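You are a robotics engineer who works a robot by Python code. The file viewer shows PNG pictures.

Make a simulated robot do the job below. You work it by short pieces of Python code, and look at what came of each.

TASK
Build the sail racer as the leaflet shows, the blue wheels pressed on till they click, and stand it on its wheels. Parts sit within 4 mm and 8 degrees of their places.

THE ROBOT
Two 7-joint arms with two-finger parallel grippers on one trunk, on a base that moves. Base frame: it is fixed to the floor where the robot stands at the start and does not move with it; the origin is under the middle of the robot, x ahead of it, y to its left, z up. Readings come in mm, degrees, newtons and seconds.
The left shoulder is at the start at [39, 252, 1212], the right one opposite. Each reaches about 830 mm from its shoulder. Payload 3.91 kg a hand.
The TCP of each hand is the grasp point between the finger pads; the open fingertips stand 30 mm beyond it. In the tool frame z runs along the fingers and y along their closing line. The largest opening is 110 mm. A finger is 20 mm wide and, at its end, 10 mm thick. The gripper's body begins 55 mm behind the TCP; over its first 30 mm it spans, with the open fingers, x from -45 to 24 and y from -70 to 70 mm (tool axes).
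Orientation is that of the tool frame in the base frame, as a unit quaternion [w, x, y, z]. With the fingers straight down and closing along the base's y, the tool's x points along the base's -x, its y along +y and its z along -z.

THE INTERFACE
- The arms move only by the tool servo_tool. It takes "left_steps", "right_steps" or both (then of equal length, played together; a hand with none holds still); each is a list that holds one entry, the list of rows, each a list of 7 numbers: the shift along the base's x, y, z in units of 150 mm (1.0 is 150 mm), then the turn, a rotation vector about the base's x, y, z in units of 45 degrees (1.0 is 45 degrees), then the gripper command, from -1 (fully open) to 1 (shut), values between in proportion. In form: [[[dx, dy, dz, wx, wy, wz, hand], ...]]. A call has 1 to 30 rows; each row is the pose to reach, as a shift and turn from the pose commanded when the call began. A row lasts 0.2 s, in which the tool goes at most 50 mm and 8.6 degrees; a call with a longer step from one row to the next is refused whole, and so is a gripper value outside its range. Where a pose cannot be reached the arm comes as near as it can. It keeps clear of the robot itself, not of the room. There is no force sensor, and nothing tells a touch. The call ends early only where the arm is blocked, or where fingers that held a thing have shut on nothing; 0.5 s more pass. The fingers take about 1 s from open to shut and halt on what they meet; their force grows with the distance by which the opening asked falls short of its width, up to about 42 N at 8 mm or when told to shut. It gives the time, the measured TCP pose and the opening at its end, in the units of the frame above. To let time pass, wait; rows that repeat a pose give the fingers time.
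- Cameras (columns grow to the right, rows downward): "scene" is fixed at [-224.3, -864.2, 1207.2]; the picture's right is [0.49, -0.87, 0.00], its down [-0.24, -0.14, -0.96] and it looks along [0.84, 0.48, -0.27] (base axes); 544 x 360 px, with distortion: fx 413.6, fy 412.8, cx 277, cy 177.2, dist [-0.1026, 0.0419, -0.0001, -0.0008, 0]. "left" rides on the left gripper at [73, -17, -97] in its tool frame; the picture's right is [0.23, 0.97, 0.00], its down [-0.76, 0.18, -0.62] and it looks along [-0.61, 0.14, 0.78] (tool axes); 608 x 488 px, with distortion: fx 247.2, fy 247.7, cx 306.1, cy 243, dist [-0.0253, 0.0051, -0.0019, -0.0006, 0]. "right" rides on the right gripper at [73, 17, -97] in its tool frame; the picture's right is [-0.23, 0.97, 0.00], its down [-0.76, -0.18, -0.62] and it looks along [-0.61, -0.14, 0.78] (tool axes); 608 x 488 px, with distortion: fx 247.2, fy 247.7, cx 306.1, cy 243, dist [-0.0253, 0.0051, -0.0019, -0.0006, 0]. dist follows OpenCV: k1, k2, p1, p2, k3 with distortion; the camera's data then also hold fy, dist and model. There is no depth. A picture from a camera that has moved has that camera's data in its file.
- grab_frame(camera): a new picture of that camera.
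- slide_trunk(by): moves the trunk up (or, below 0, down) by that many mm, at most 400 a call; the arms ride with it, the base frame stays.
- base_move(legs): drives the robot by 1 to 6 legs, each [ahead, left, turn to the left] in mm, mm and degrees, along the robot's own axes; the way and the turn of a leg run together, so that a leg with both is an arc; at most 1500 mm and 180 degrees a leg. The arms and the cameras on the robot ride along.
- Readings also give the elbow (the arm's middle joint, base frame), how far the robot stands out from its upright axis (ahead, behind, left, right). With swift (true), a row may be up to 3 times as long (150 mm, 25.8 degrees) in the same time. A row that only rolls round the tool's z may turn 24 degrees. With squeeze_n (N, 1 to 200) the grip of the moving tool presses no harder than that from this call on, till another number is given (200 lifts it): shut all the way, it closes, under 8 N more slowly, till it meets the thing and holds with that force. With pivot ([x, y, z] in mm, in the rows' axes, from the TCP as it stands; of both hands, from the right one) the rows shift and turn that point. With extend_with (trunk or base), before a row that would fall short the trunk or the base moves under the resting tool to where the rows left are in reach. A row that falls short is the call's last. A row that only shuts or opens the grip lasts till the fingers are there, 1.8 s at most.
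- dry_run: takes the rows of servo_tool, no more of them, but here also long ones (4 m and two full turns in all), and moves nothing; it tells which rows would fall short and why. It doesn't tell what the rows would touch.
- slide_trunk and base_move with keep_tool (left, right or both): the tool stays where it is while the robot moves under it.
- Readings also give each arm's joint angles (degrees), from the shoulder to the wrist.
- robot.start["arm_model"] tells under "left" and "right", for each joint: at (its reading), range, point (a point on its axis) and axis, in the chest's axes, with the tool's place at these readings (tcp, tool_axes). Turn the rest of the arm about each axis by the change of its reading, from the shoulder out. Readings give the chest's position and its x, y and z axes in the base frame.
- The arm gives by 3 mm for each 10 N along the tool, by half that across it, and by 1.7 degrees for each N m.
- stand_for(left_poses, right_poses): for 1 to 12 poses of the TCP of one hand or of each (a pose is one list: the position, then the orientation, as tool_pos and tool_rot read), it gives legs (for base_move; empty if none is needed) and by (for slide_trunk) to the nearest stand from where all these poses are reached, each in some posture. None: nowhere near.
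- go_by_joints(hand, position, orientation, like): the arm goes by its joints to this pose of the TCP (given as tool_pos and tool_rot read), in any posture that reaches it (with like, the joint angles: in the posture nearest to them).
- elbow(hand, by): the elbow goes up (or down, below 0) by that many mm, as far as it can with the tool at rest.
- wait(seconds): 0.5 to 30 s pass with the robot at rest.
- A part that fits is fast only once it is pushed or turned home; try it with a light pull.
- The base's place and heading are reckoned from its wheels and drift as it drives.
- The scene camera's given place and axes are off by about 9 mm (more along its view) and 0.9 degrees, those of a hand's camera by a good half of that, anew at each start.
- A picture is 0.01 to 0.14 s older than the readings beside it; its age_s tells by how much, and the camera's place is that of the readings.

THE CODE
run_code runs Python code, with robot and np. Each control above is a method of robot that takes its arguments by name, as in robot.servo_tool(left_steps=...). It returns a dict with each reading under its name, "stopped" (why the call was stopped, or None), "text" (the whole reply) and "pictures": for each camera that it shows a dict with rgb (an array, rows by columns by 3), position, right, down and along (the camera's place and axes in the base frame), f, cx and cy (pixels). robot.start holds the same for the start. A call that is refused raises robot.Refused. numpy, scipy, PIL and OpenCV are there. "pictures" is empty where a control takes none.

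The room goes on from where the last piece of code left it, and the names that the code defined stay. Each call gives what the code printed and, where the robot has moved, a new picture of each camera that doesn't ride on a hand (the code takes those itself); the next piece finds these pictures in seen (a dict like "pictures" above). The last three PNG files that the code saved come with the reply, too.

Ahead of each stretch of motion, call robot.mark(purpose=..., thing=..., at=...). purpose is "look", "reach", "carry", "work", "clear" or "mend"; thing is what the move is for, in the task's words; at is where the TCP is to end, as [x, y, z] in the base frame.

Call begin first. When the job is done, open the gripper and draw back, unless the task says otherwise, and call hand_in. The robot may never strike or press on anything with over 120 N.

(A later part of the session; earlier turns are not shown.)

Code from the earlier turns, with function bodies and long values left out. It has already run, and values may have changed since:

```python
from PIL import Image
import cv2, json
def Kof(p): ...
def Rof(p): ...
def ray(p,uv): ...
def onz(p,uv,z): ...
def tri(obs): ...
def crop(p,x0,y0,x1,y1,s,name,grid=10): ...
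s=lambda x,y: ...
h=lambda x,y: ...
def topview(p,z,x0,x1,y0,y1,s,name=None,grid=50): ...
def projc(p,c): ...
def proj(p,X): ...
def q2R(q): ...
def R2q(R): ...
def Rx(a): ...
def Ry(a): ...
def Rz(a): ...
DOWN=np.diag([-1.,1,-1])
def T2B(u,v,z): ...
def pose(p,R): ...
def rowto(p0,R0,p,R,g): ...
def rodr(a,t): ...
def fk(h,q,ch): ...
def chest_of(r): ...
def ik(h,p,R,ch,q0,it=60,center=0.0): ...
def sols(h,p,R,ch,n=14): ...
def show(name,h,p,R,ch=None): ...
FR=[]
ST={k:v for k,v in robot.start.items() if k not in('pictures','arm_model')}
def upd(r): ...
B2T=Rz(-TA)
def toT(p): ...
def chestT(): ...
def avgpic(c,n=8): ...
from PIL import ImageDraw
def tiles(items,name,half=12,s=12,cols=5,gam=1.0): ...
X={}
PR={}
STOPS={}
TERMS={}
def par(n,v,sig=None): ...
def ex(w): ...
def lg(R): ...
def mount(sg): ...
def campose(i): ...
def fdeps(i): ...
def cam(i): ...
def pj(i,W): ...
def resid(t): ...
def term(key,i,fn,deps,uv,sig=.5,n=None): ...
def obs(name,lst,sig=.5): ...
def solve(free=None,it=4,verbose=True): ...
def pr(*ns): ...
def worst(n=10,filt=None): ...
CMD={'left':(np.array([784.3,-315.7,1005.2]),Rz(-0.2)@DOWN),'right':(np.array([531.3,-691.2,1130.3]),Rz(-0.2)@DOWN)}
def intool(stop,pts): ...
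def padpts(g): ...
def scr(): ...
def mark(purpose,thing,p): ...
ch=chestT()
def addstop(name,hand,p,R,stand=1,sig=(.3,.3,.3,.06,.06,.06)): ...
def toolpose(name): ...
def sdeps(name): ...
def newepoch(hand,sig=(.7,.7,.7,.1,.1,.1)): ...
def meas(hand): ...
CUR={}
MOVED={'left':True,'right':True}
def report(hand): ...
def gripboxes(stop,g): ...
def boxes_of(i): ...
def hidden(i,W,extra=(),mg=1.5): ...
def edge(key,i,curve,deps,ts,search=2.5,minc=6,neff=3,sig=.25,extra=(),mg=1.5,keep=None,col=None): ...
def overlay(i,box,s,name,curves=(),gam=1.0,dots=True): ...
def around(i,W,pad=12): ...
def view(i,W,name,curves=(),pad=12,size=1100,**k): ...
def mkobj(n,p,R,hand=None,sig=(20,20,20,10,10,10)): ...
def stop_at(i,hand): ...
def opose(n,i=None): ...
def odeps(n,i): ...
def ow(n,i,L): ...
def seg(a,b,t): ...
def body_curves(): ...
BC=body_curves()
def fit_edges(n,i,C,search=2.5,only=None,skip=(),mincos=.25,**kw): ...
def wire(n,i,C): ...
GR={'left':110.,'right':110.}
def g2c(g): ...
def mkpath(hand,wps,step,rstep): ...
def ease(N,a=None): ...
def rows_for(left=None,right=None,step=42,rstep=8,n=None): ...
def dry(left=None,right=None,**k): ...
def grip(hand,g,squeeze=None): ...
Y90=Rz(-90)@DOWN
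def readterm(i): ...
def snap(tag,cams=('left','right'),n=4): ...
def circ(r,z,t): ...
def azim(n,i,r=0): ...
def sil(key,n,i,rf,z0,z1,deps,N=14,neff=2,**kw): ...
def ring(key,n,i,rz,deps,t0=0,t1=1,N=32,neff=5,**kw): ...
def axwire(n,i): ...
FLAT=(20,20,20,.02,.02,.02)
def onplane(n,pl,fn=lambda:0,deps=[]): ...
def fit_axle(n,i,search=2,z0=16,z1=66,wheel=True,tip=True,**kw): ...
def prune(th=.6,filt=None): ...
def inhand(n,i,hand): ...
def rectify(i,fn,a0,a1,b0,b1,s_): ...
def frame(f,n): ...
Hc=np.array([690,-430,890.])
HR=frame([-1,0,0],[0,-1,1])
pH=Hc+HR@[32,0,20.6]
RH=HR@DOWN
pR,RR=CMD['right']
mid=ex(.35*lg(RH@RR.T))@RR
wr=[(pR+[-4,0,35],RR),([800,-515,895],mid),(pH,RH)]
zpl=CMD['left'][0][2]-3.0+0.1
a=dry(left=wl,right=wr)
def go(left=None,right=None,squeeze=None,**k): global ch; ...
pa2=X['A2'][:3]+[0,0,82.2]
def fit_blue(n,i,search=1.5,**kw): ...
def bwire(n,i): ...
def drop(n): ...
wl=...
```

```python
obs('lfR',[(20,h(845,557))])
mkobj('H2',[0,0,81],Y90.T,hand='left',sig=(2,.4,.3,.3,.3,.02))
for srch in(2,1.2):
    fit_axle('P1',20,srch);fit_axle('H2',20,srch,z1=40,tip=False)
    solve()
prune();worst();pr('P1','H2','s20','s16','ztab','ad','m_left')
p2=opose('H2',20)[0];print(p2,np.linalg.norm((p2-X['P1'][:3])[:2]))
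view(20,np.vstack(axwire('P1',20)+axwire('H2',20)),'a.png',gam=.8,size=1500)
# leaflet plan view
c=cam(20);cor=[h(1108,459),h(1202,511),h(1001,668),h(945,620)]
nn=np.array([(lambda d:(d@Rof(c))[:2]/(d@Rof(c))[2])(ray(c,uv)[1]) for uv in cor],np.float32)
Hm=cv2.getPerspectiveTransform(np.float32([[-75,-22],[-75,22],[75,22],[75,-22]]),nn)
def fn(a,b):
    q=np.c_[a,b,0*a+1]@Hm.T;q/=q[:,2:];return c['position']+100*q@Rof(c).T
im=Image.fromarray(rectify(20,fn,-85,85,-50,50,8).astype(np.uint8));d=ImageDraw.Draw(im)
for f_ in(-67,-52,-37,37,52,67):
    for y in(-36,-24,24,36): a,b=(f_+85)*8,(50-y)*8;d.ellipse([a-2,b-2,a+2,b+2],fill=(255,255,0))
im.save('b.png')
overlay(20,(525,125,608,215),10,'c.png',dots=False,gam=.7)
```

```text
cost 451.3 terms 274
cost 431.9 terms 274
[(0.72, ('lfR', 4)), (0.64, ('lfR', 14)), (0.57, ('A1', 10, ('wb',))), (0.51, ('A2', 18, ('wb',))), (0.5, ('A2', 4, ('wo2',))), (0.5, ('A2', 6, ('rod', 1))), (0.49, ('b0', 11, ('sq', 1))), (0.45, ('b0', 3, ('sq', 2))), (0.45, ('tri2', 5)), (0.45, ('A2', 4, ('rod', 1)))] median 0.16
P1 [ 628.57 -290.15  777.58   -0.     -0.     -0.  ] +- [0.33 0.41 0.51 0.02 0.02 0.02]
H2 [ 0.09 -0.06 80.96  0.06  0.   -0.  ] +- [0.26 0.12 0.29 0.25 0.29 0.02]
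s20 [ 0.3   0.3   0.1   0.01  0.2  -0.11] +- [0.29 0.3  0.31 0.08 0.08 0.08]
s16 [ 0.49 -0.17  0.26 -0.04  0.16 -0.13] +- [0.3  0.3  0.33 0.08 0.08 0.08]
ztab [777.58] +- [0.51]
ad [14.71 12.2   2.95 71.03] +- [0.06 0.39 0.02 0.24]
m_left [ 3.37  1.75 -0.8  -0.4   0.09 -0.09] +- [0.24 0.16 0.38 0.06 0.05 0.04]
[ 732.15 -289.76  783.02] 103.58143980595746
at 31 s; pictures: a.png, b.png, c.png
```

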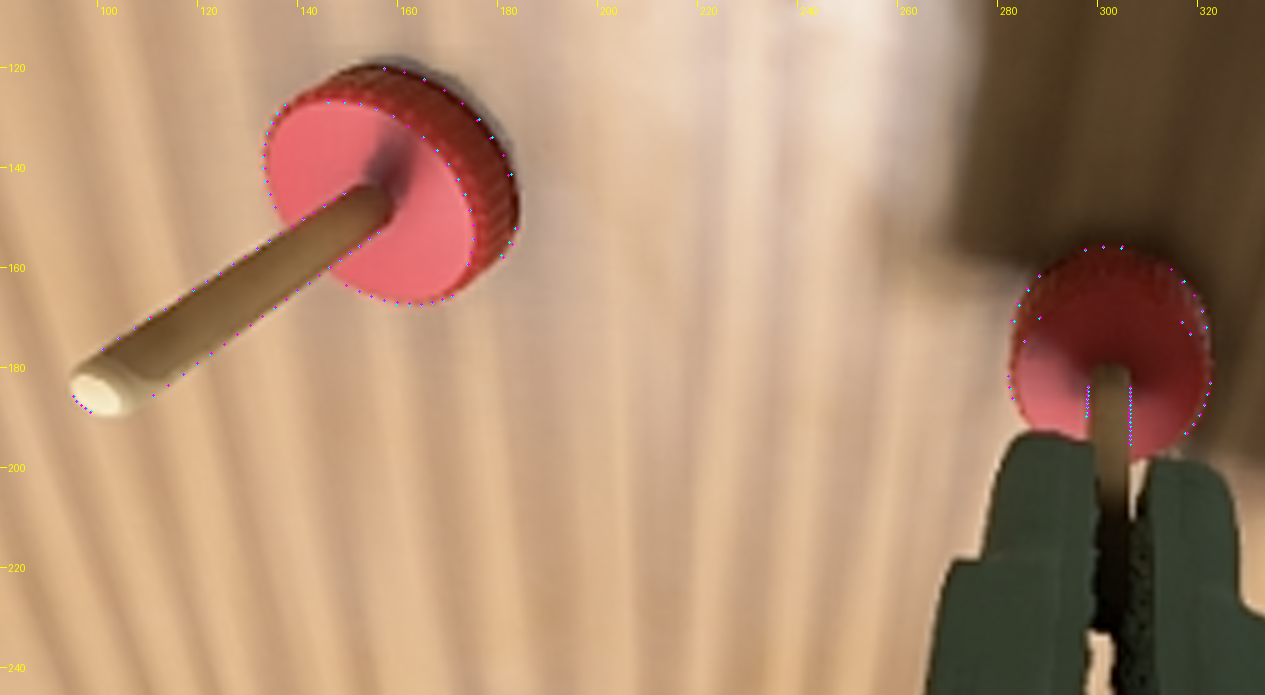

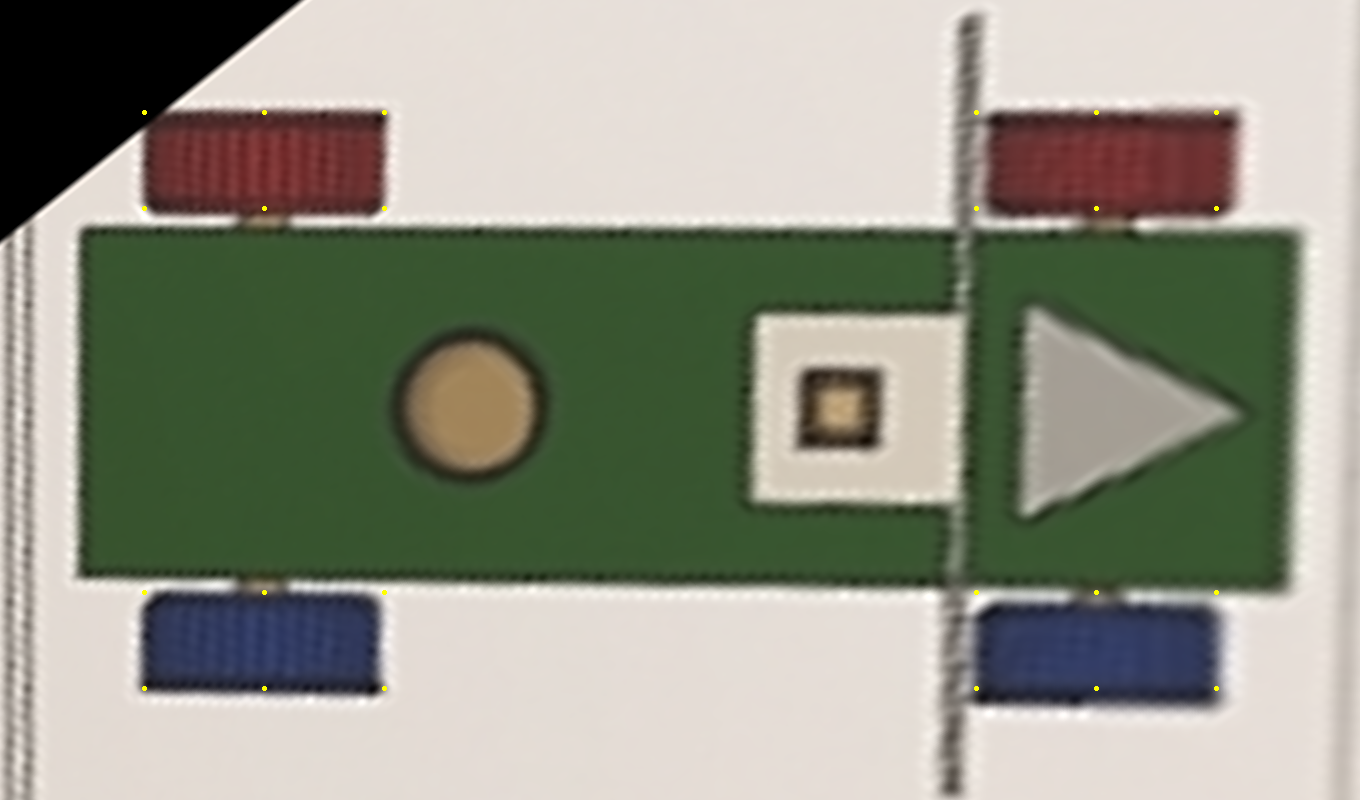

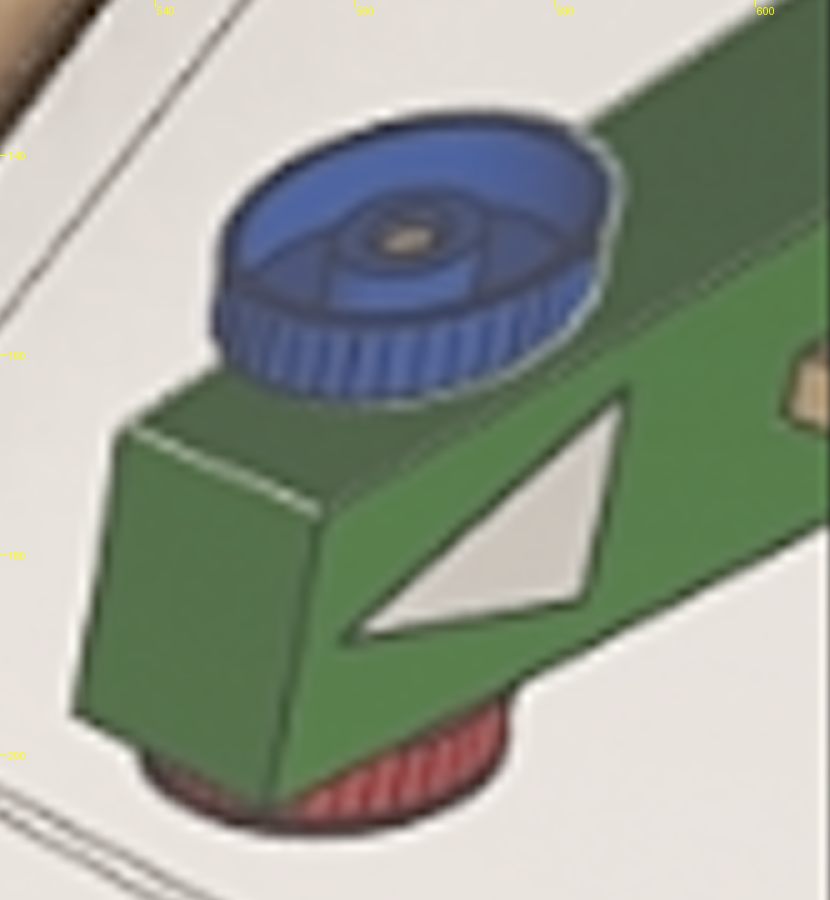

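```python
p=CMD['left'][0]+[0.35,-0.2,-5.0]
mark('carry','second red-wheel axle',p)
go(left=[(p,Y90)],n=2)
mark('clear','second red-wheel axle',p)
grip('left',30)
iL,iR=snap('placed2')
mkobj('P2',[732.5,-290,777.6],np.eye(3),sig=FLAT);onplane('P2','ztab')
for srch in(2,1.2):
    fit_axle('P1',iL,srch);fit_axle('P2',iL,srch)
    solve()
prune();pr('P1','P2');print(np.linalg.norm(X['P1'][:2]-X['P2'][:2]))
mkobj('bR',[32,0,20.6],DOWN,hand='right',sig=(2,.3,2,.3,2,.3))
for srch in(2,1.2):
    fit_edges('bR',iR,BC,srch,skip=('ah',));solve()
pr('bR');pb,Rb=opose('bR',iR);print(pb,lg(Rb@HR.T))
LG=np.array([[1,0,0],[0,0,-1.],[0,1,0]]).T   # left tool axes in the body's frame: x=f, y=-n, z=l
print(np.linalg.det(LG),lg(Rb@LG@DOWN))
def lpose(l): return pb+Rb@[-3,l,0],Rb@LG
pL,RL=CMD['left'];RE=lpose(0)[1]
def slerp(A,B,t): return ex(t*lg(B@A.T))@A
wl=[(pL+[0,0,38],RL,40),([715,-298,945],slerp(RL,RE,.45),50),lpose(-85)+(52,)]
print(lpose(-85)[0],lpose(-22)[0])
dry(left=wl);dry(left=wl+[lpose(-22)])
```

```text
left cmd [ 732.35 -290.2   859.38] read-cmd [0.38 0.34 0.32] [ 0.04  0.25 -0.14] fk-cmd [0.25 0.11 0.81] [-0.06  0.22 -0.21] gap 4.7 q [96.2, 11.9, -81.9, 81.5, 71.5, -91.2, -21.9] trunk 97.0
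left cmd [ 732.35 -290.2   859.38] read-cmd [ 0.69 -1.56 -1.28] [ 0.04  0.25 -0.14] fk-cmd [ 0.2  -0.66  0.01] [-0.12  0.2  -0.2 ] gap 29.7 q [96.1, 11.8, -81.9, 81.4, 71.4, -91.1, -21.9] trunk 97.0
placed2#22 {'left': 22, 'right': 23}
cost 474.6 terms 291
cost 459.9 terms 291
P1 [ 628.66 -290.43  777.37   -0.     -0.     -0.  ] +- [0.3  0.36 0.49 0.02 0.02 0.02]
P2 [ 732.7  -290.85  777.38   -0.      0.      0.  ] +- [0.32 0.38 0.49 0.02 0.02 0.02]
104.03834479265302
cost 486.3 terms 301
cost 483.6 terms 301
bR [31.95 -0.14 21.18 -0.16  0.29  0.19] +- [0.25 0.1  0.45 0.28 0.2  0.08]
[ 690.74 -429.03  889.52] [-0.19 -0.06 -0.51]
1.0 [-45.18   0.15  -0.51]
[ 694.22 -368.76  949.43] [ 693.87 -413.45  905.03]
rows 20 every row is in reach
rows 22 every row is in reach
at 32 s; pictures: scene, left.png, right.png
```

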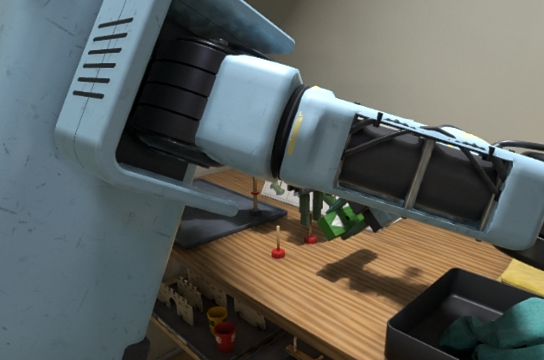

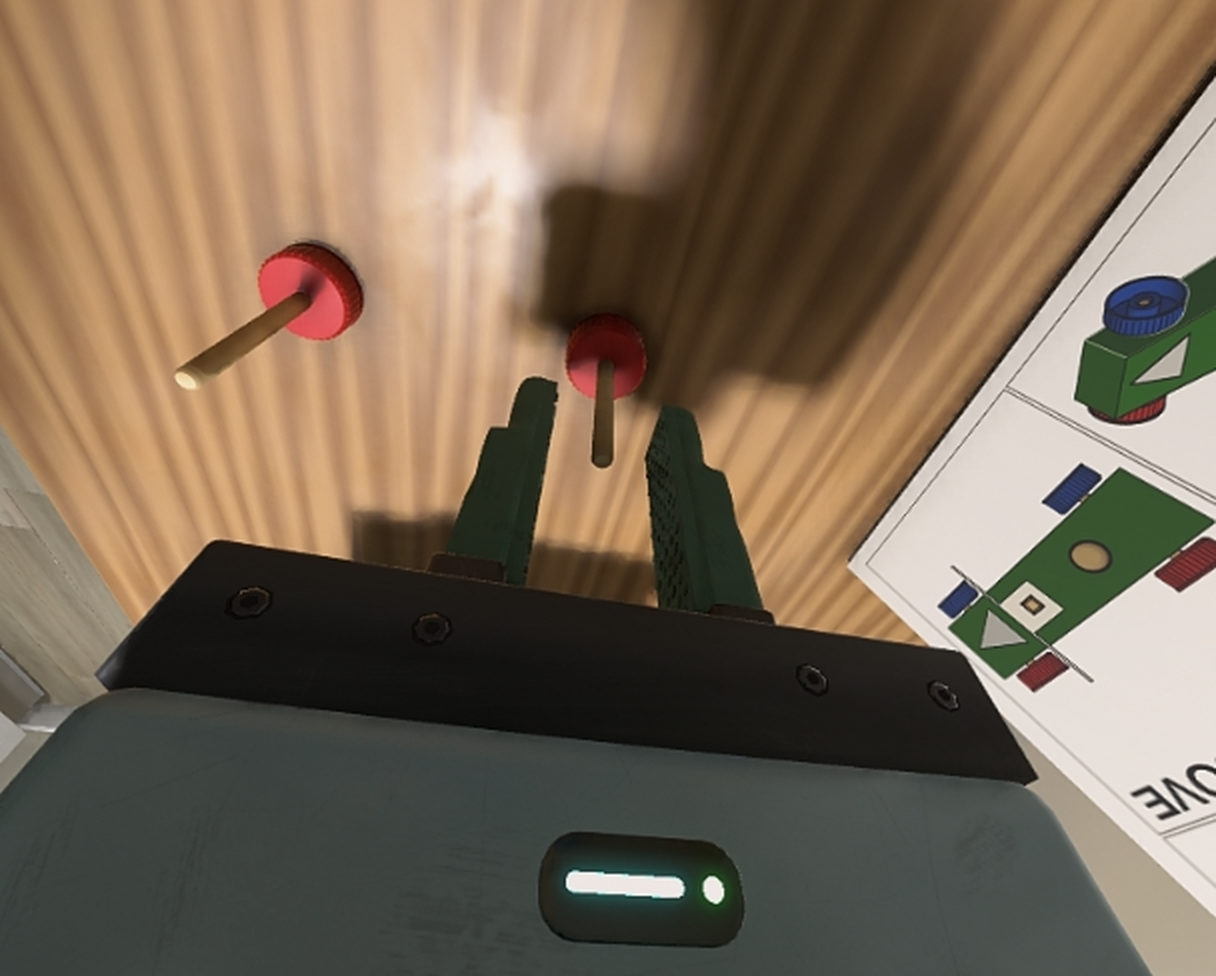

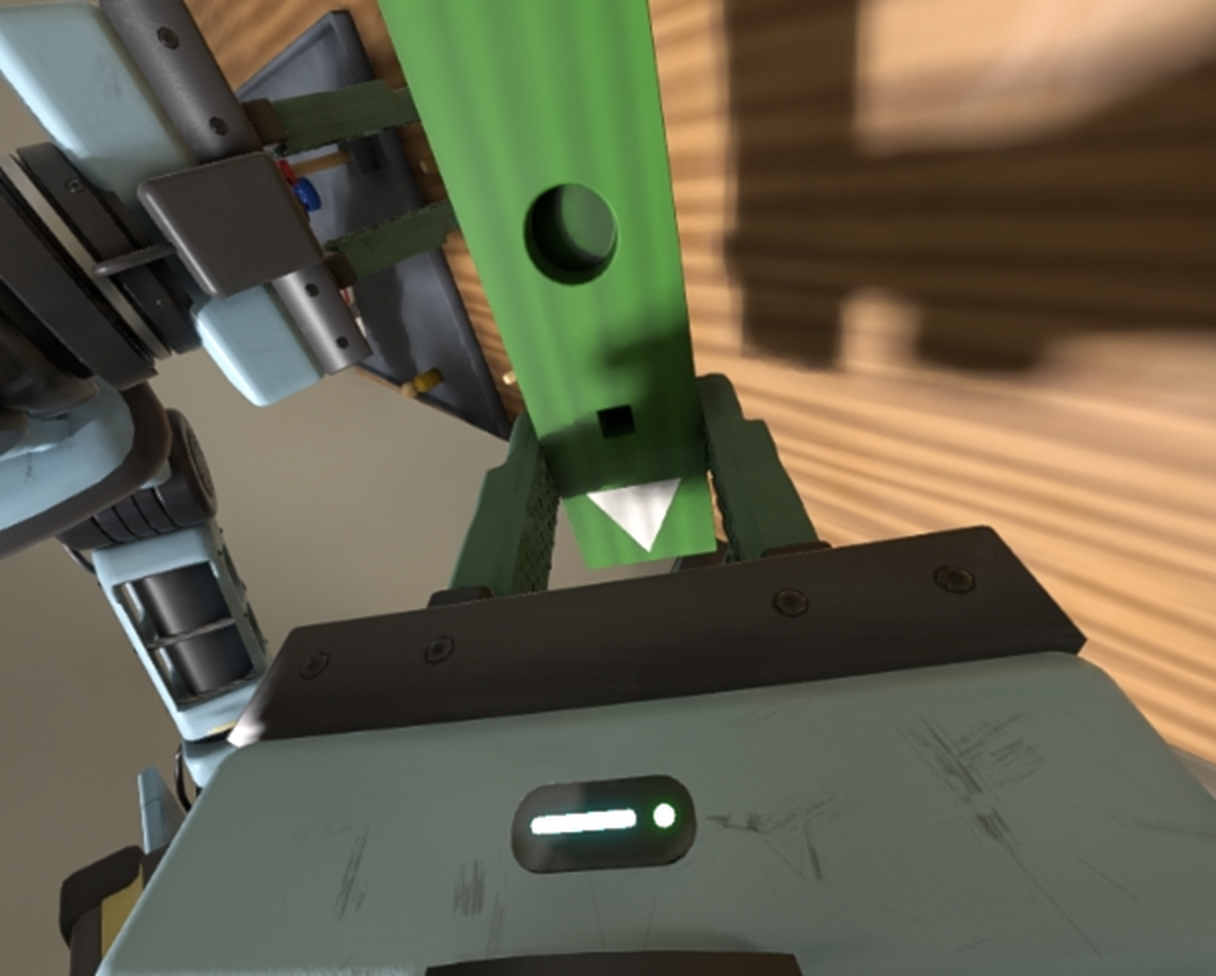

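```python
def gmodel(hand,g):
    B=[]
    for sg in(-1,1):
        for (y0,y1,z0,z1,w) in((g/2,g/2+11,-5,30,10),(g/2,g/2+19,-56,2,10),(g/2,g/2+22,-62,-42,13)):
            B.append((np.array([-w,min(sg*y0,sg*y1),z0],float),np.array([w,max(sg*y0,sg*y1),z1],float)))
    B.append((np.array([-45,-64,-100.]),np.array([25,64,-54.])));B.append((np.array([-42,-42,-150.]),np.array([42,42,-100.])));B.append((np.array([-55,-55,-240.]),np.array([55,55,-145.])))
    cy=-17 if hand=='left' else 17;B.append((np.array([55,cy-26,-140.]),np.array([112,cy+26,-82.])))
    return B
def boxpts(lo,hi,st=8):
    g=[np.linspace(a,b,max(2,int((b-a)/st)+1)) for a,b in zip(lo,hi)];P_=np.stack(np.meshgrid(*g),-1).reshape(-1,3)
    return P_[((P_==lo)|(P_==hi)).any(1)]
def bdist(W,p,R,lo,hi):
    L=(W-p)@R;return np.linalg.norm(np.maximum(0,np.maximum(lo-L,L-hi)),axis=1).min()
I3=np.eye(3);Z3=np.zeros(3)
def wbox(c,hw,z0,z1): return (Z3,I3,np.array([c[0]-hw,c[1]-hw,z0]),np.array([c[0]+hw,c[1]+hw,z1]))
OBST={'table':(Z3,I3,np.array([470,-1200,700.]),np.array([1100,360,777.5])),'tray':(Z3,I3,np.array([495,-135,770.]),np.array([825,315,781.])),
 'mast':wbox([747.2,-75.8],4,780,949),'driver':wbox([545,-8.5],9,780,830),'P1':wbox([628.7,-290.4],3,777,849),'P2':wbox([732.7,-290.8],3,777,849),
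 'bin':(Z3,I3,np.array([490,-1020,777.]),np.array([790,-630,865.])),'wall':(Z3,I3,np.array([-500,365,0.]),np.array([1200,600,2000.]))}
lt=tri([(cam(0),s(1242,359)),(cam(5),h(1182,753))])[0];up=lt-X['lfR'];print('leaflet top',lt,np.linalg.norm(up));up/=np.linalg.norm(up)
al=X['lfL']-X['lfR'];al/=np.linalg.norm(al);nl=np.cross(al,up);nl/=np.linalg.norm(nl)
OBST['leaflet']=(X['lfR'].copy(),np.array([al,np.cross(nl,al),nl]).T,np.array([0,0,-2.]),np.array([423,310,2.]))
HELD={'left':[],'right':[]}
def clear(left=None,right=None,**k):
    a=rows_for(left,right,**k);N=len(list(a.values())[0][0]);res={}
    for j in range(N):
        G={}
        for h_ in('left','right'):
            p,R=CMD[h_];g=ST[h_+'_finger_gap']
            if h_+'_steps' in a:
                r=np.array(a[h_+'_steps'][0][j]);p=p+B2T@r[:3]*150;R=ex(B2T@r[3:6]*45)@R
                if r[6]<.99: g=(1-r[6])*55
            G[h_]=(p,R,gmodel(h_,g)+HELD[h_])
        for h_,o in(('left','right'),('right','left')):
            if h_+'_steps' not in a: continue
            p,R,B=G[h_];W=np.vstack([boxpts(*b) for b in B])@R.T+p
            D={n:bdist(W,*b) for n,b in OBST.items()};D['hand']=min(bdist(W,G[o][0],G[o][1],*b) for b in G[o][2])
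            for n,d in D.items():
                if d<res.get((h_,n),(60,))[0]: res[(h_,n)]=(round(float(d),1),j)
    print('clearances',res);return res
def lpose(l): return pb+Rb@[-5,l,0],Rb@LG
wl=[(pL+[0,0,38],RL,40),([715,-298,940],slerp(RL,RE,.45),50),lpose(-70)+(48,)]
clear(left=wl+[lpose(-27)])
c_=clear(left=wl)
if dry(left=wl) and min(v[0] for v in c_.values())>8:
    mark('reach','green body',lpose(-27)[0])
    go(left=wl);iL,iR=snap('prehand')
```

```text
leaflet top [ 765.98 -482.33 1107.81] 361.6895309310199
clearances {('left', 'P2'): (13.0, 0), ('left', 'leaflet'): (0.0, 0), ('left', 'hand'): (17.6, 20)}
clearances {('left', 'P2'): (13.0, 0), ('left', 'leaflet'): (0.0, 0), ('left', 'hand'): (17.1, 17)}
rows 20 every row is in reach
at 32 s; pictures: scene
```

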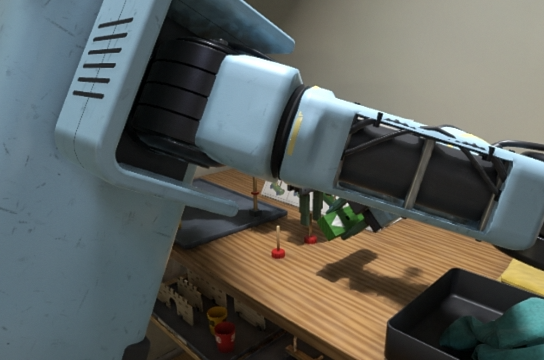

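```python
o,d=ray(cam(0),s(1242,359));lt=o+d*((X['lfR']-o)@al)/(d@al);up=lt-X['lfR'];print('leaflet top',lt,np.linalg.norm(up));up/=np.linalg.norm(up);nl=np.cross(al,up)
OBST['leaflet']=(X['lfR'].copy(),np.array([al,up,nl]).T,np.array([0,0,-2.]),np.array([423,310,2.]))
c_=clear(left=wl)
if dry(left=wl) and min(v[0] for v in c_.values())>8:
    mark('reach','green body',lpose(-27)[0])
    go(left=wl);iL,iR=snap('prehand')
```

```text
leaflet top [1031.82 -370.65 1043.45] 301.74444151969584
clearances {('left', 'P2'): (13.0, 0), ('left', 'hand'): (17.1, 17)}
rows 20 every row is in reach
left cmd [ 696.14 -379.42  938.86] read-cmd [-0.76  0.35 -0.26] [0.25 0.14 0.04] fk-cmd [-0.37 -0.58  0.31] [ 0.12  0.13 -0.  ] gap 49.0 q [80.5, 16.2, -59.8, 97.2, 75.7, -68.7, 65.6] trunk 97.0
prehand#24 {'left': 24, 'right': 25}
at 36 s; pictures: scene, left.png, right.png
```

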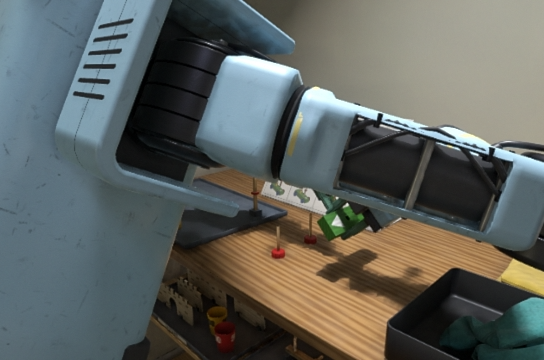

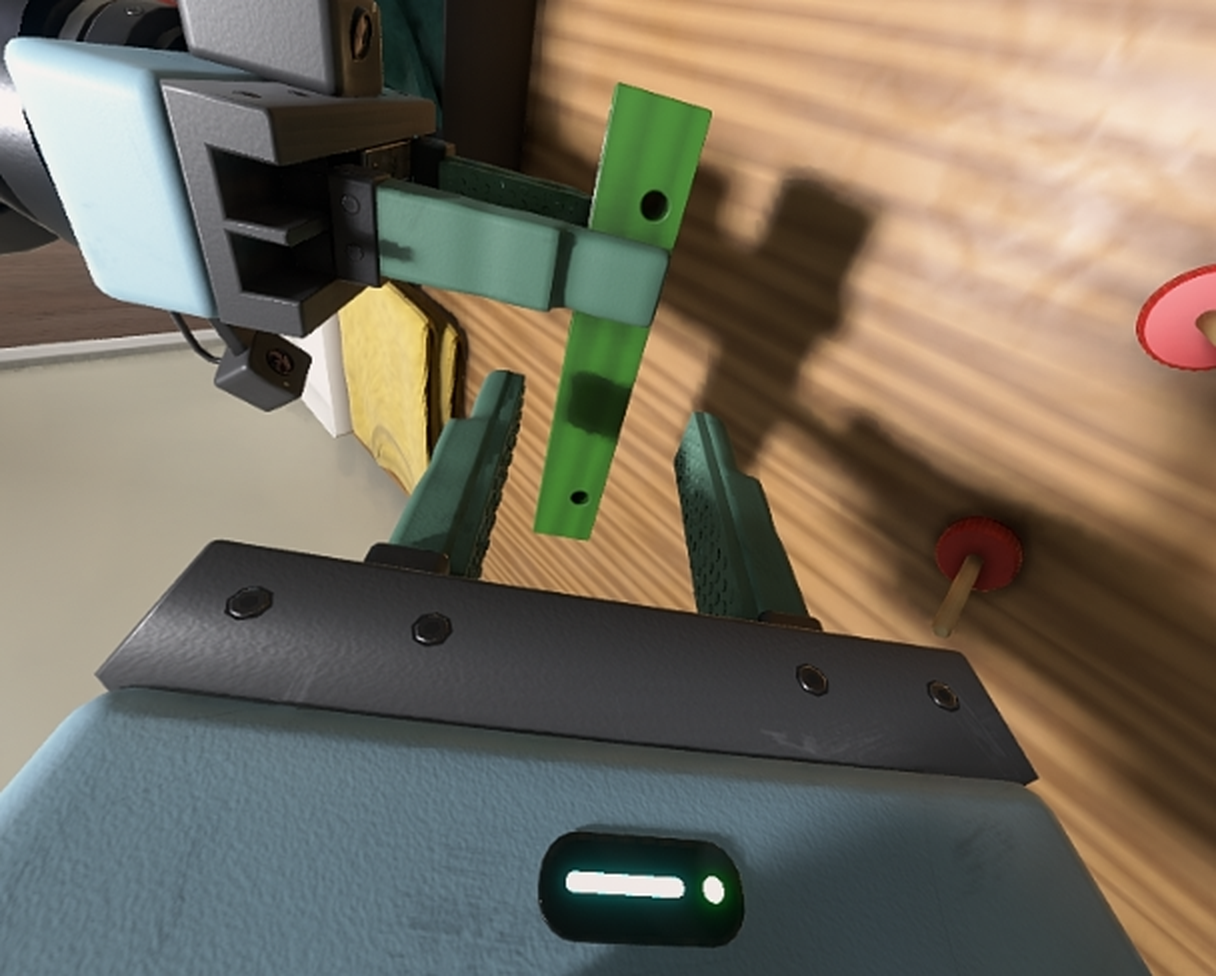

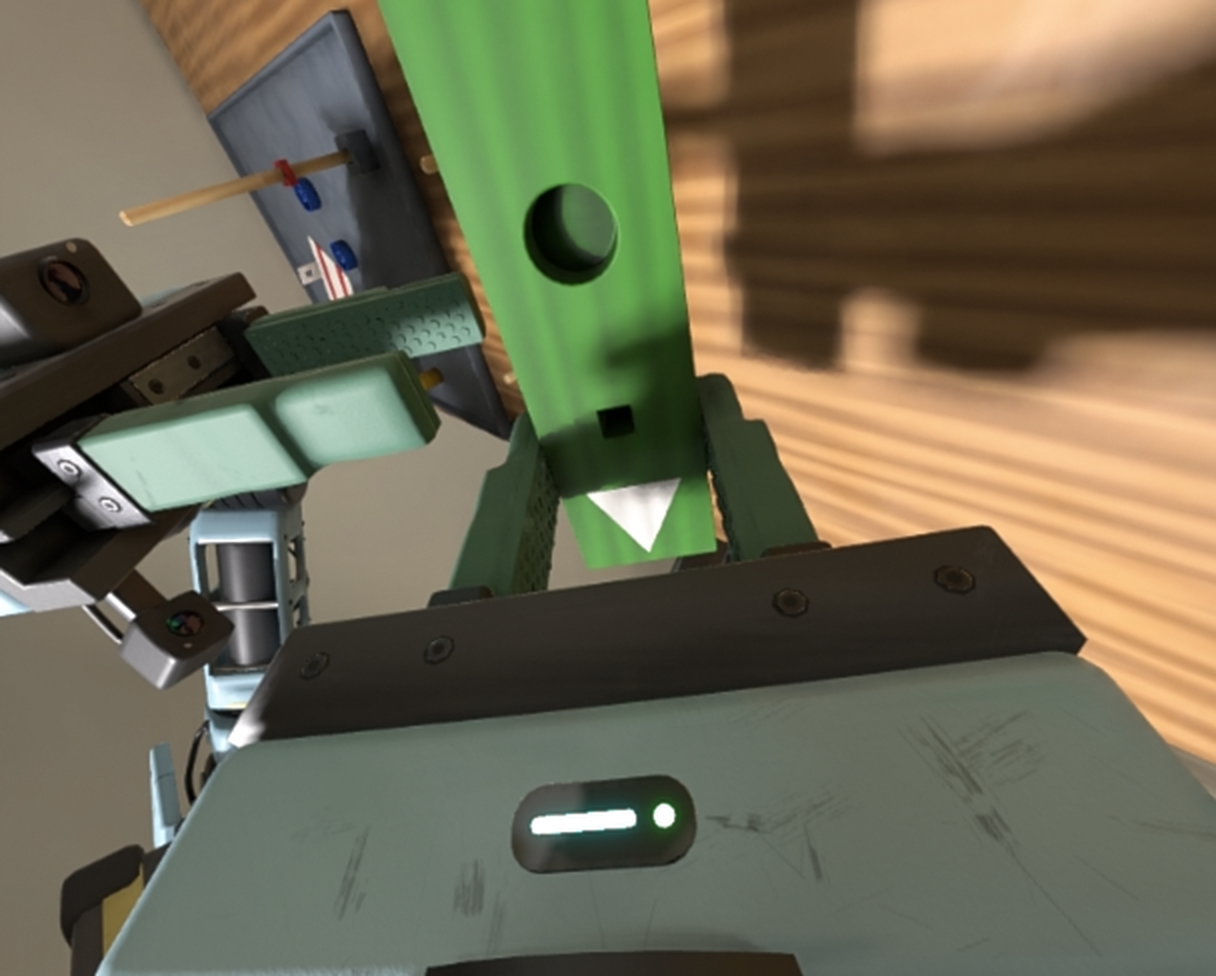

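```python
PR['cd']=(np.array([150,44,24.]),np.array([.05,.1,.1]))
for srch in(3,1.5):
    fit_edges('bR',iL,BC,srch,mg=3);fit_edges('bR',iR,BC,1.5,skip=('ah',));fit_axle('P2',iL,srch)
    solve()
prune();solve();worst();pr('bR','cd','ah','P1','P2','m_left','m_right',CUR['left'],CUR['right'],'ztab')
p_,R_=inhand('bR',iL,'left');print(p_,lg(R_@LG))
view(iL,np.vstack(wire('bR',iL,BC)),'a.png',gam=.8,size=1300)
def target(hand,p,R):
    """command that takes the true tool pose to p,R"""
    a,b=toolpose(CUR[hand]);pc,Rc=CMD[hand];return pc+(np.array(p)-a),R@b.T@Rc
pb,Rb=opose('bR',iR)
t_=target('left',*lpose(-26));print(t_[0]-CMD['left'][0],lg(t_[1]@CMD['left'][1].T))
assert abs(p_[1])<3
mark('reach','green body',t_[0])
go(left=[t_+(40,)],step=20)
grip('left',0,42)
iL,iR=snap('both')
```

```text
cost 727.0 terms 324
cost 584.9 terms 324
pruned [('bR', 24, ('e', 0, -1, -1)), ('bR', 24, ('ah', -1, 1))]
cost 553.1 terms 322
[(0.84, ('lfR', 4)), (0.69, ('lfR', 14)), (0.59, ('A1', 10, ('wb',))), (0.54, ('P1', 22, ('wb',))), (0.53, ('A2', 18, ('wb',))), (0.51, ('A2', 6, ('rod', 1))), (0.51, ('A2', 4, ('wo2',))), (0.5, ('head', 0)), (0.49, ('P2', 24, ('wb',))), (0.46, ('bR', 25, ('e', 0, 1, 1)))] median 0.18
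bR [32.23 -0.09 20.77 -0.35  0.25  0.19] +- [0.21 0.09 0.35 0.26 0.16 0.07]
cd [149.97  43.97  23.93] +- [0.05 0.07 0.09]
ah [ 53.61 -52.    -5.21   4.24] +- [0.25 1.   0.63 0.27]
P1 [ 628.66 -290.17  777.73   -0.     -0.01   -0.  ] +- [0.28 0.31 0.4  0.02 0.02 0.02]
P2 [ 732.96 -290.54  777.75   -0.     -0.      0.  ] +- [0.28 0.29 0.4  0.02 0.02 0.02]
m_left [ 3.68  1.68 -1.4  -0.42  0.1  -0.1 ] +- [0.21 0.15 0.32 0.06 0.05 0.04]
m_right [ 5.94 -3.43 -7.51 -0.07  0.36 -0.45] +- [0.22 0.15 0.32 0.06 0.05 0.05]
s24 [-0.62  0.4   0.14  0.15  0.21  0.09] +- [0.29 0.29 0.33 0.07 0.08 0.08]
s25 [ 0.07 -0.54 -0.58 -0.04  0.11 -0.26] +- [0.38 0.48 0.47 0.15 0.15 0.15]
ztab [777.74] +- [0.4]
[ 4.45 -0.83 71.43] [0.31 0.06 0.12]
[  0.26 -32.66 -31.61] [-0.31 -0.04 -0.13]
left cmd [ 696.4  -412.07  907.26] read-cmd [-0.1   0.39  0.84] [ 0.13 -0.03  0.12] fk-cmd [-0.13 -0.16  0.32] [ 0.14 -0.14  0.08] gap 39.3 q [78.6, 11.6, -62.3, 91.8, 72.2, -65.2, 63.8] trunk 97.0
left cmd [ 696.4  -412.07  907.26] read-cmd [ 0.25 -0.02  1.14] [ 0.07  0.02 -0.05] fk-cmd [-0.25 -0.86  1.09] [-0.03 -0.01  0.01] gap 23.3 q [78.6, 11.5, -62.2, 91.7, 72.4, -65.2, 63.7] trunk 97.0
both#26 {'left': 26, 'right': 27}
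at 39 s; pictures: scene, a.png, left.png, right.png
```

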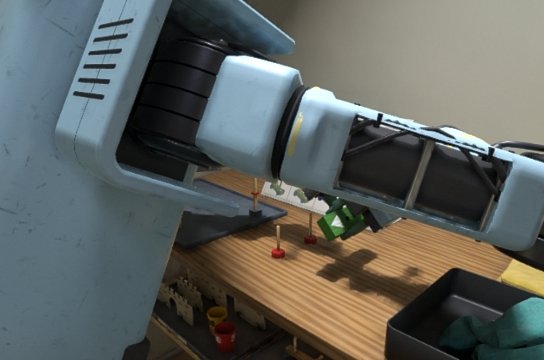

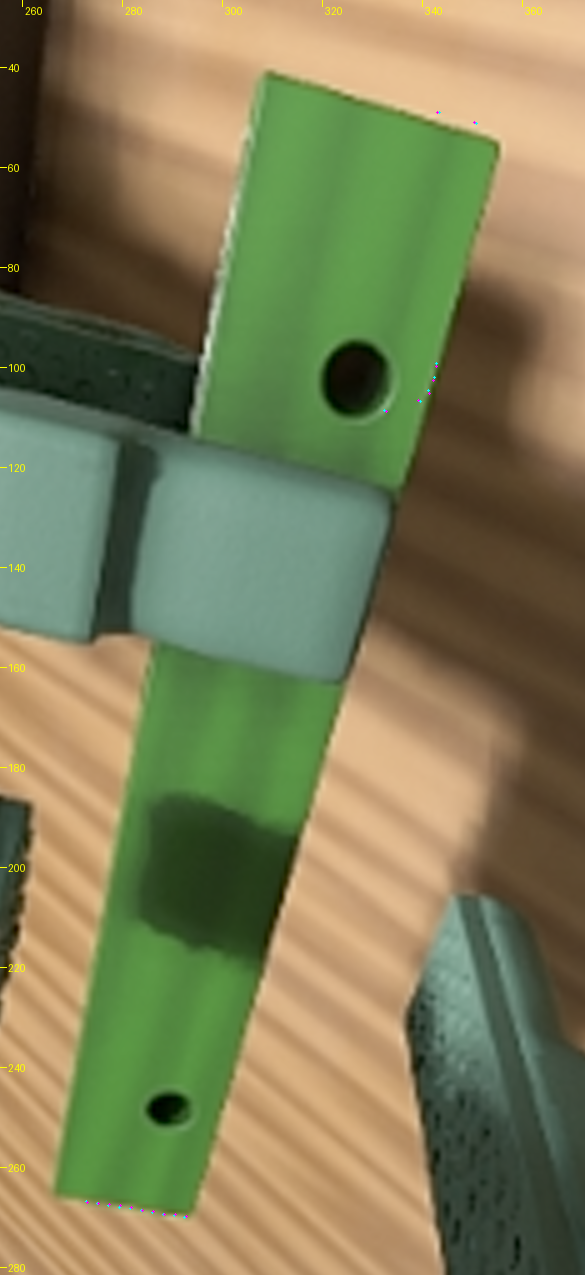

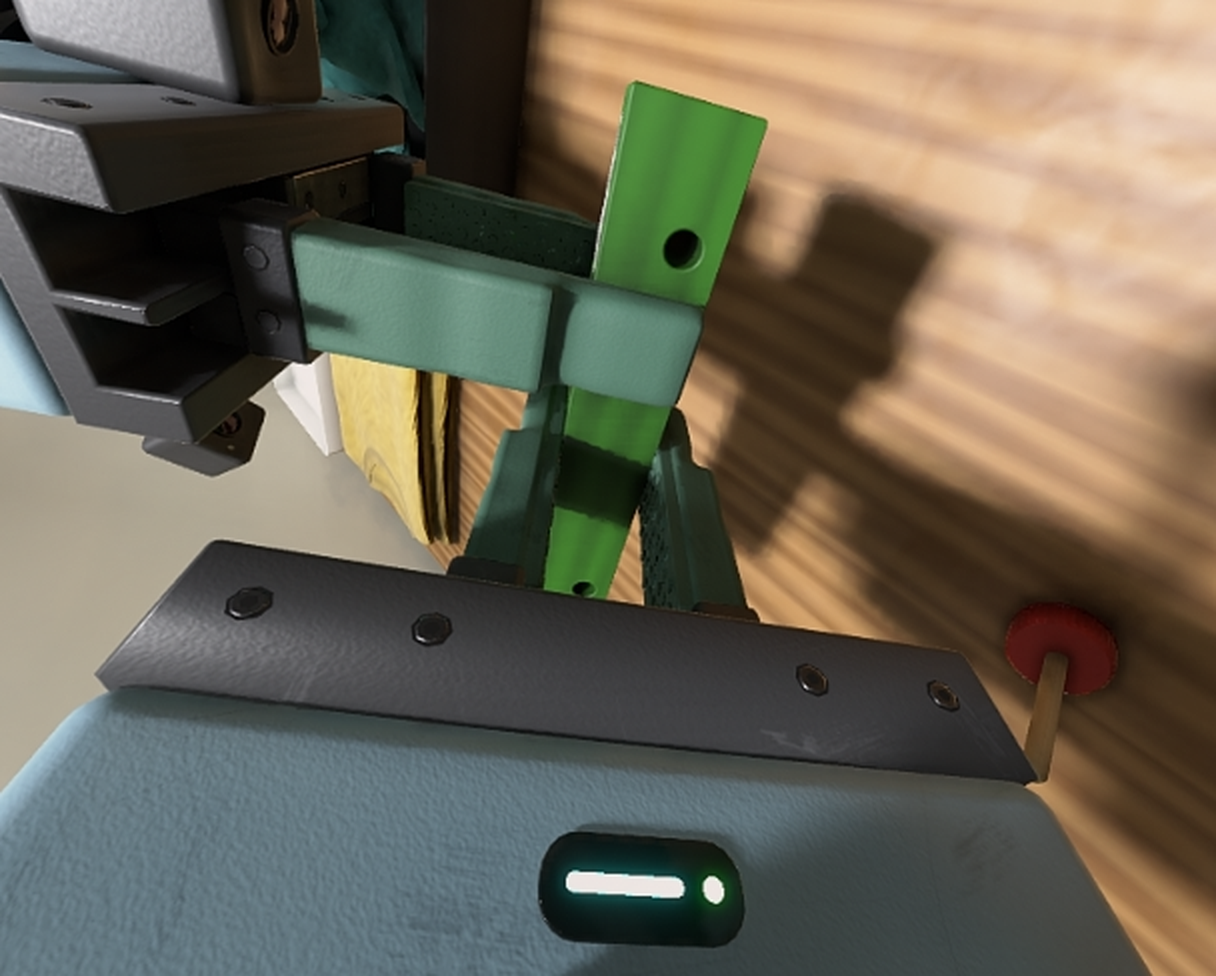

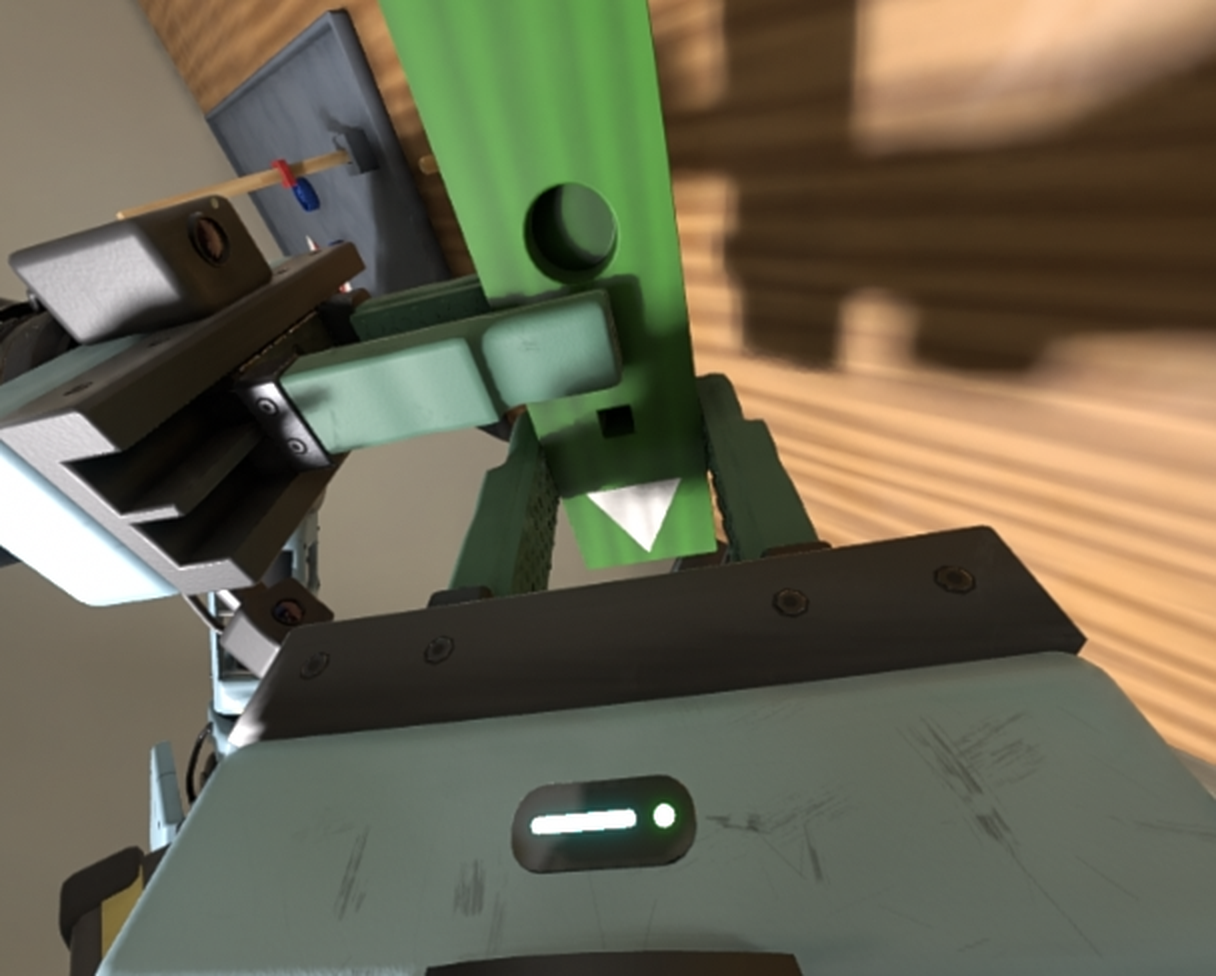

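```python
def dropf(n,i):
    for k in [k for k in TERMS if isinstance(k,tuple) and len(k)==3 and k[0]==n and k[1]==i]: TERMS.pop(k)
dropf('bR',24);par('ah',[52,-52,-4.3,3.6],1);solve()
pb,Rb=opose('bR',24);mkobj('b24',pb,Rb,sig=(5,5,5,.5,2,2))
def corners(n,i,lst,sig=.7):
    L=np.array([a for a,b in lst],float);term((n,i,('pts',)),i,lambda:ow(n,i,L),odeps(n,i),[b for a,b in lst],sig)
corners('b24',24,[((75,-22,12),(308.5,40.8)),((75,-22,-12),(355.7,55)),((-75,-22,12),(266.5,265.5)),((-75,-22,-12),(293.8,269.7))])
solve(['b24'])
for srch in(2,1.2):
    fit_edges('b24',24,BC,srch,mg=1);solve(['b24','ah'])
p_,R_=opose('b24');print('left view minus right view',p_-pb,(p_-pb)@Rb,lg(R_@Rb.T));pr('ah');worst(filt=lambda k:k[0] in('b24','P2'))
view(24,np.vstack(wire('b24',24,BC)),'a.png',gam=.8,size=1300)
view(24,np.vstack(axwire('P2',24)+axwire('P1',24)),'b.png',axwire('P1',24),gam=.8,size=1300)
view(25,np.vstack(axwire('P2',24)+axwire('P1',24)),'c.png',axwire('P1',24)+axwire('P2',24),gam=.8,size=1300)
for i,f in enumerate(FR):
    if 'pf' in f:
        a,b=toolpose(f['stop']);pc=STOPS[f['stop']][1];print(i,f['cam'],'est',a-pc,'fk',f['pf']-pc,'read',f['pm']-pc,'cam',f['p2']-pc)
```

```text
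cost 538.2 terms 321
cost 2.1 terms 1
cost 15.5 terms 6
cost 11.9 terms 6
left view minus right view [ 0.79 -3.68 -0.85] [-0.82  3.21  1.98] [-0.09 -0.03 -0.03]
ah [ 51.97 -52.3   -3.72   3.62] +- [0.25 0.31 0.12 0.06]
[(0.49, ('P2', 24, ('wb',))), (0.44, ('b24', 24, ('pts',))), (0.44, ('P2', 24, ('wt',))), (0.34, ('P2', 22, ('wb',))), (0.34, ('P2', 24, ('wo2',))), (0.27, ('P2', 22, ('wt',))), (0.25, ('P2', 24, ('wo1',))), (0.24, ('P2', 24, ('rod', -1))), (0.23, ('P2', 22, ('wo2',))), (0.23, ('b24', 24, ('ah', -1, 1)))] median 0.23
4 left est [-0.91 -0.22  0.08] fk [-1.1   0.31 -0.46] read [-0.82  0.06 -0.1 ] cam [0.5  0.19 0.13]
5 right est [ 0.11 -0.13 -0.02] fk [-0.8  -1.22 -0.04] read [-0.08  0.55 -0.2 ] cam [-0.08 -0.24 -0.03]
6 left est [-0.28  0.04  0.07] fk [-0.72 -0.37  1.29] read [-0.91  0.03 -0.5 ] cam [ 0.04  1.34 -0.48]
7 right est [ 0.54  0.55 -0.49] fk [0.14 0.06 1.76] read [ 0.29 -0.25 -1.1 ] cam [-0.36  0.24  1.48]
8 left est [ 0.53  0.3  -0.43] fk [-0.23 -0.55  1.44] read [-1.2   0.79 -0.6 ] cam [ 1.56  1.75 -0.94]
9 right est [ 0.46  0.54 -0.36] fk [-0.08 -0.44  1.76] read [ 0.47  0.11 -0.03] cam [-0.7   1.57  0.12]
10 left est [ 0.05 -0.36 -1.02] fk [-0.69 -1.27  0.38] read [-0.45 -2.14 -1.08] cam [-0.64  0.46 -2.47]
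11 right est [ 0.62  0.77 -1.14] fk [ 0.12 -0.28  1.17] read [-0.01 -0.33 -0.94] cam [-0.86  0.25 -0.78]
14 left est [ 0.42 -0.51 -0.47] fk [ 0.08 -0.39  1.21] read [ 1.16 -0.81 -0.38] cam [ 1.87  1.03 -0.98]
15 right est [ 0.78  0.51 -0.1 ] fk [-0.42 -0.31  1.51] read [1.14 0.31 0.03] cam [1.1  0.36 0.11]
16 left est [ 0.77 -0.42 -0.15] fk [-0.42 -1.24  0.87] read [-0.14 -0.71  0.52] cam [ 3.14  1.01 -1.15]
18 left est [-0.36  0.09 -0.91] fk [-0.6  -0.54 -0.51] read [-1.28 -0.41 -1.6 ] cam [ 0.46  0.77 -0.74]
20 left est [ 0.76 -0.06 -0.51] fk [ 0.64 -0.32 -0.33] read [ 1.08 -0.27  0.22] cam [ 2.66  0.56 -1.73]
22 left est [ 0.8  -0.02 -0.43] fk [ 0.2  -0.66  0.01] read [ 0.69 -1.56 -1.28] cam [ 2.1   0.51 -0.68]
24 left est [-0.36  0.3  -0.73] fk [-0.37 -0.58  0.31] read [-0.76  0.35 -0.26] cam [ 0.93  0.87 -0.77]
26 left est [ 0.29 -0.03 -0.07] fk [-0.25 -0.86  1.09] read [ 0.25 -0.02  1.14] cam [ 0.55  0.16 -0.08]
at 39 s; pictures: a.png, b.png, c.png
```

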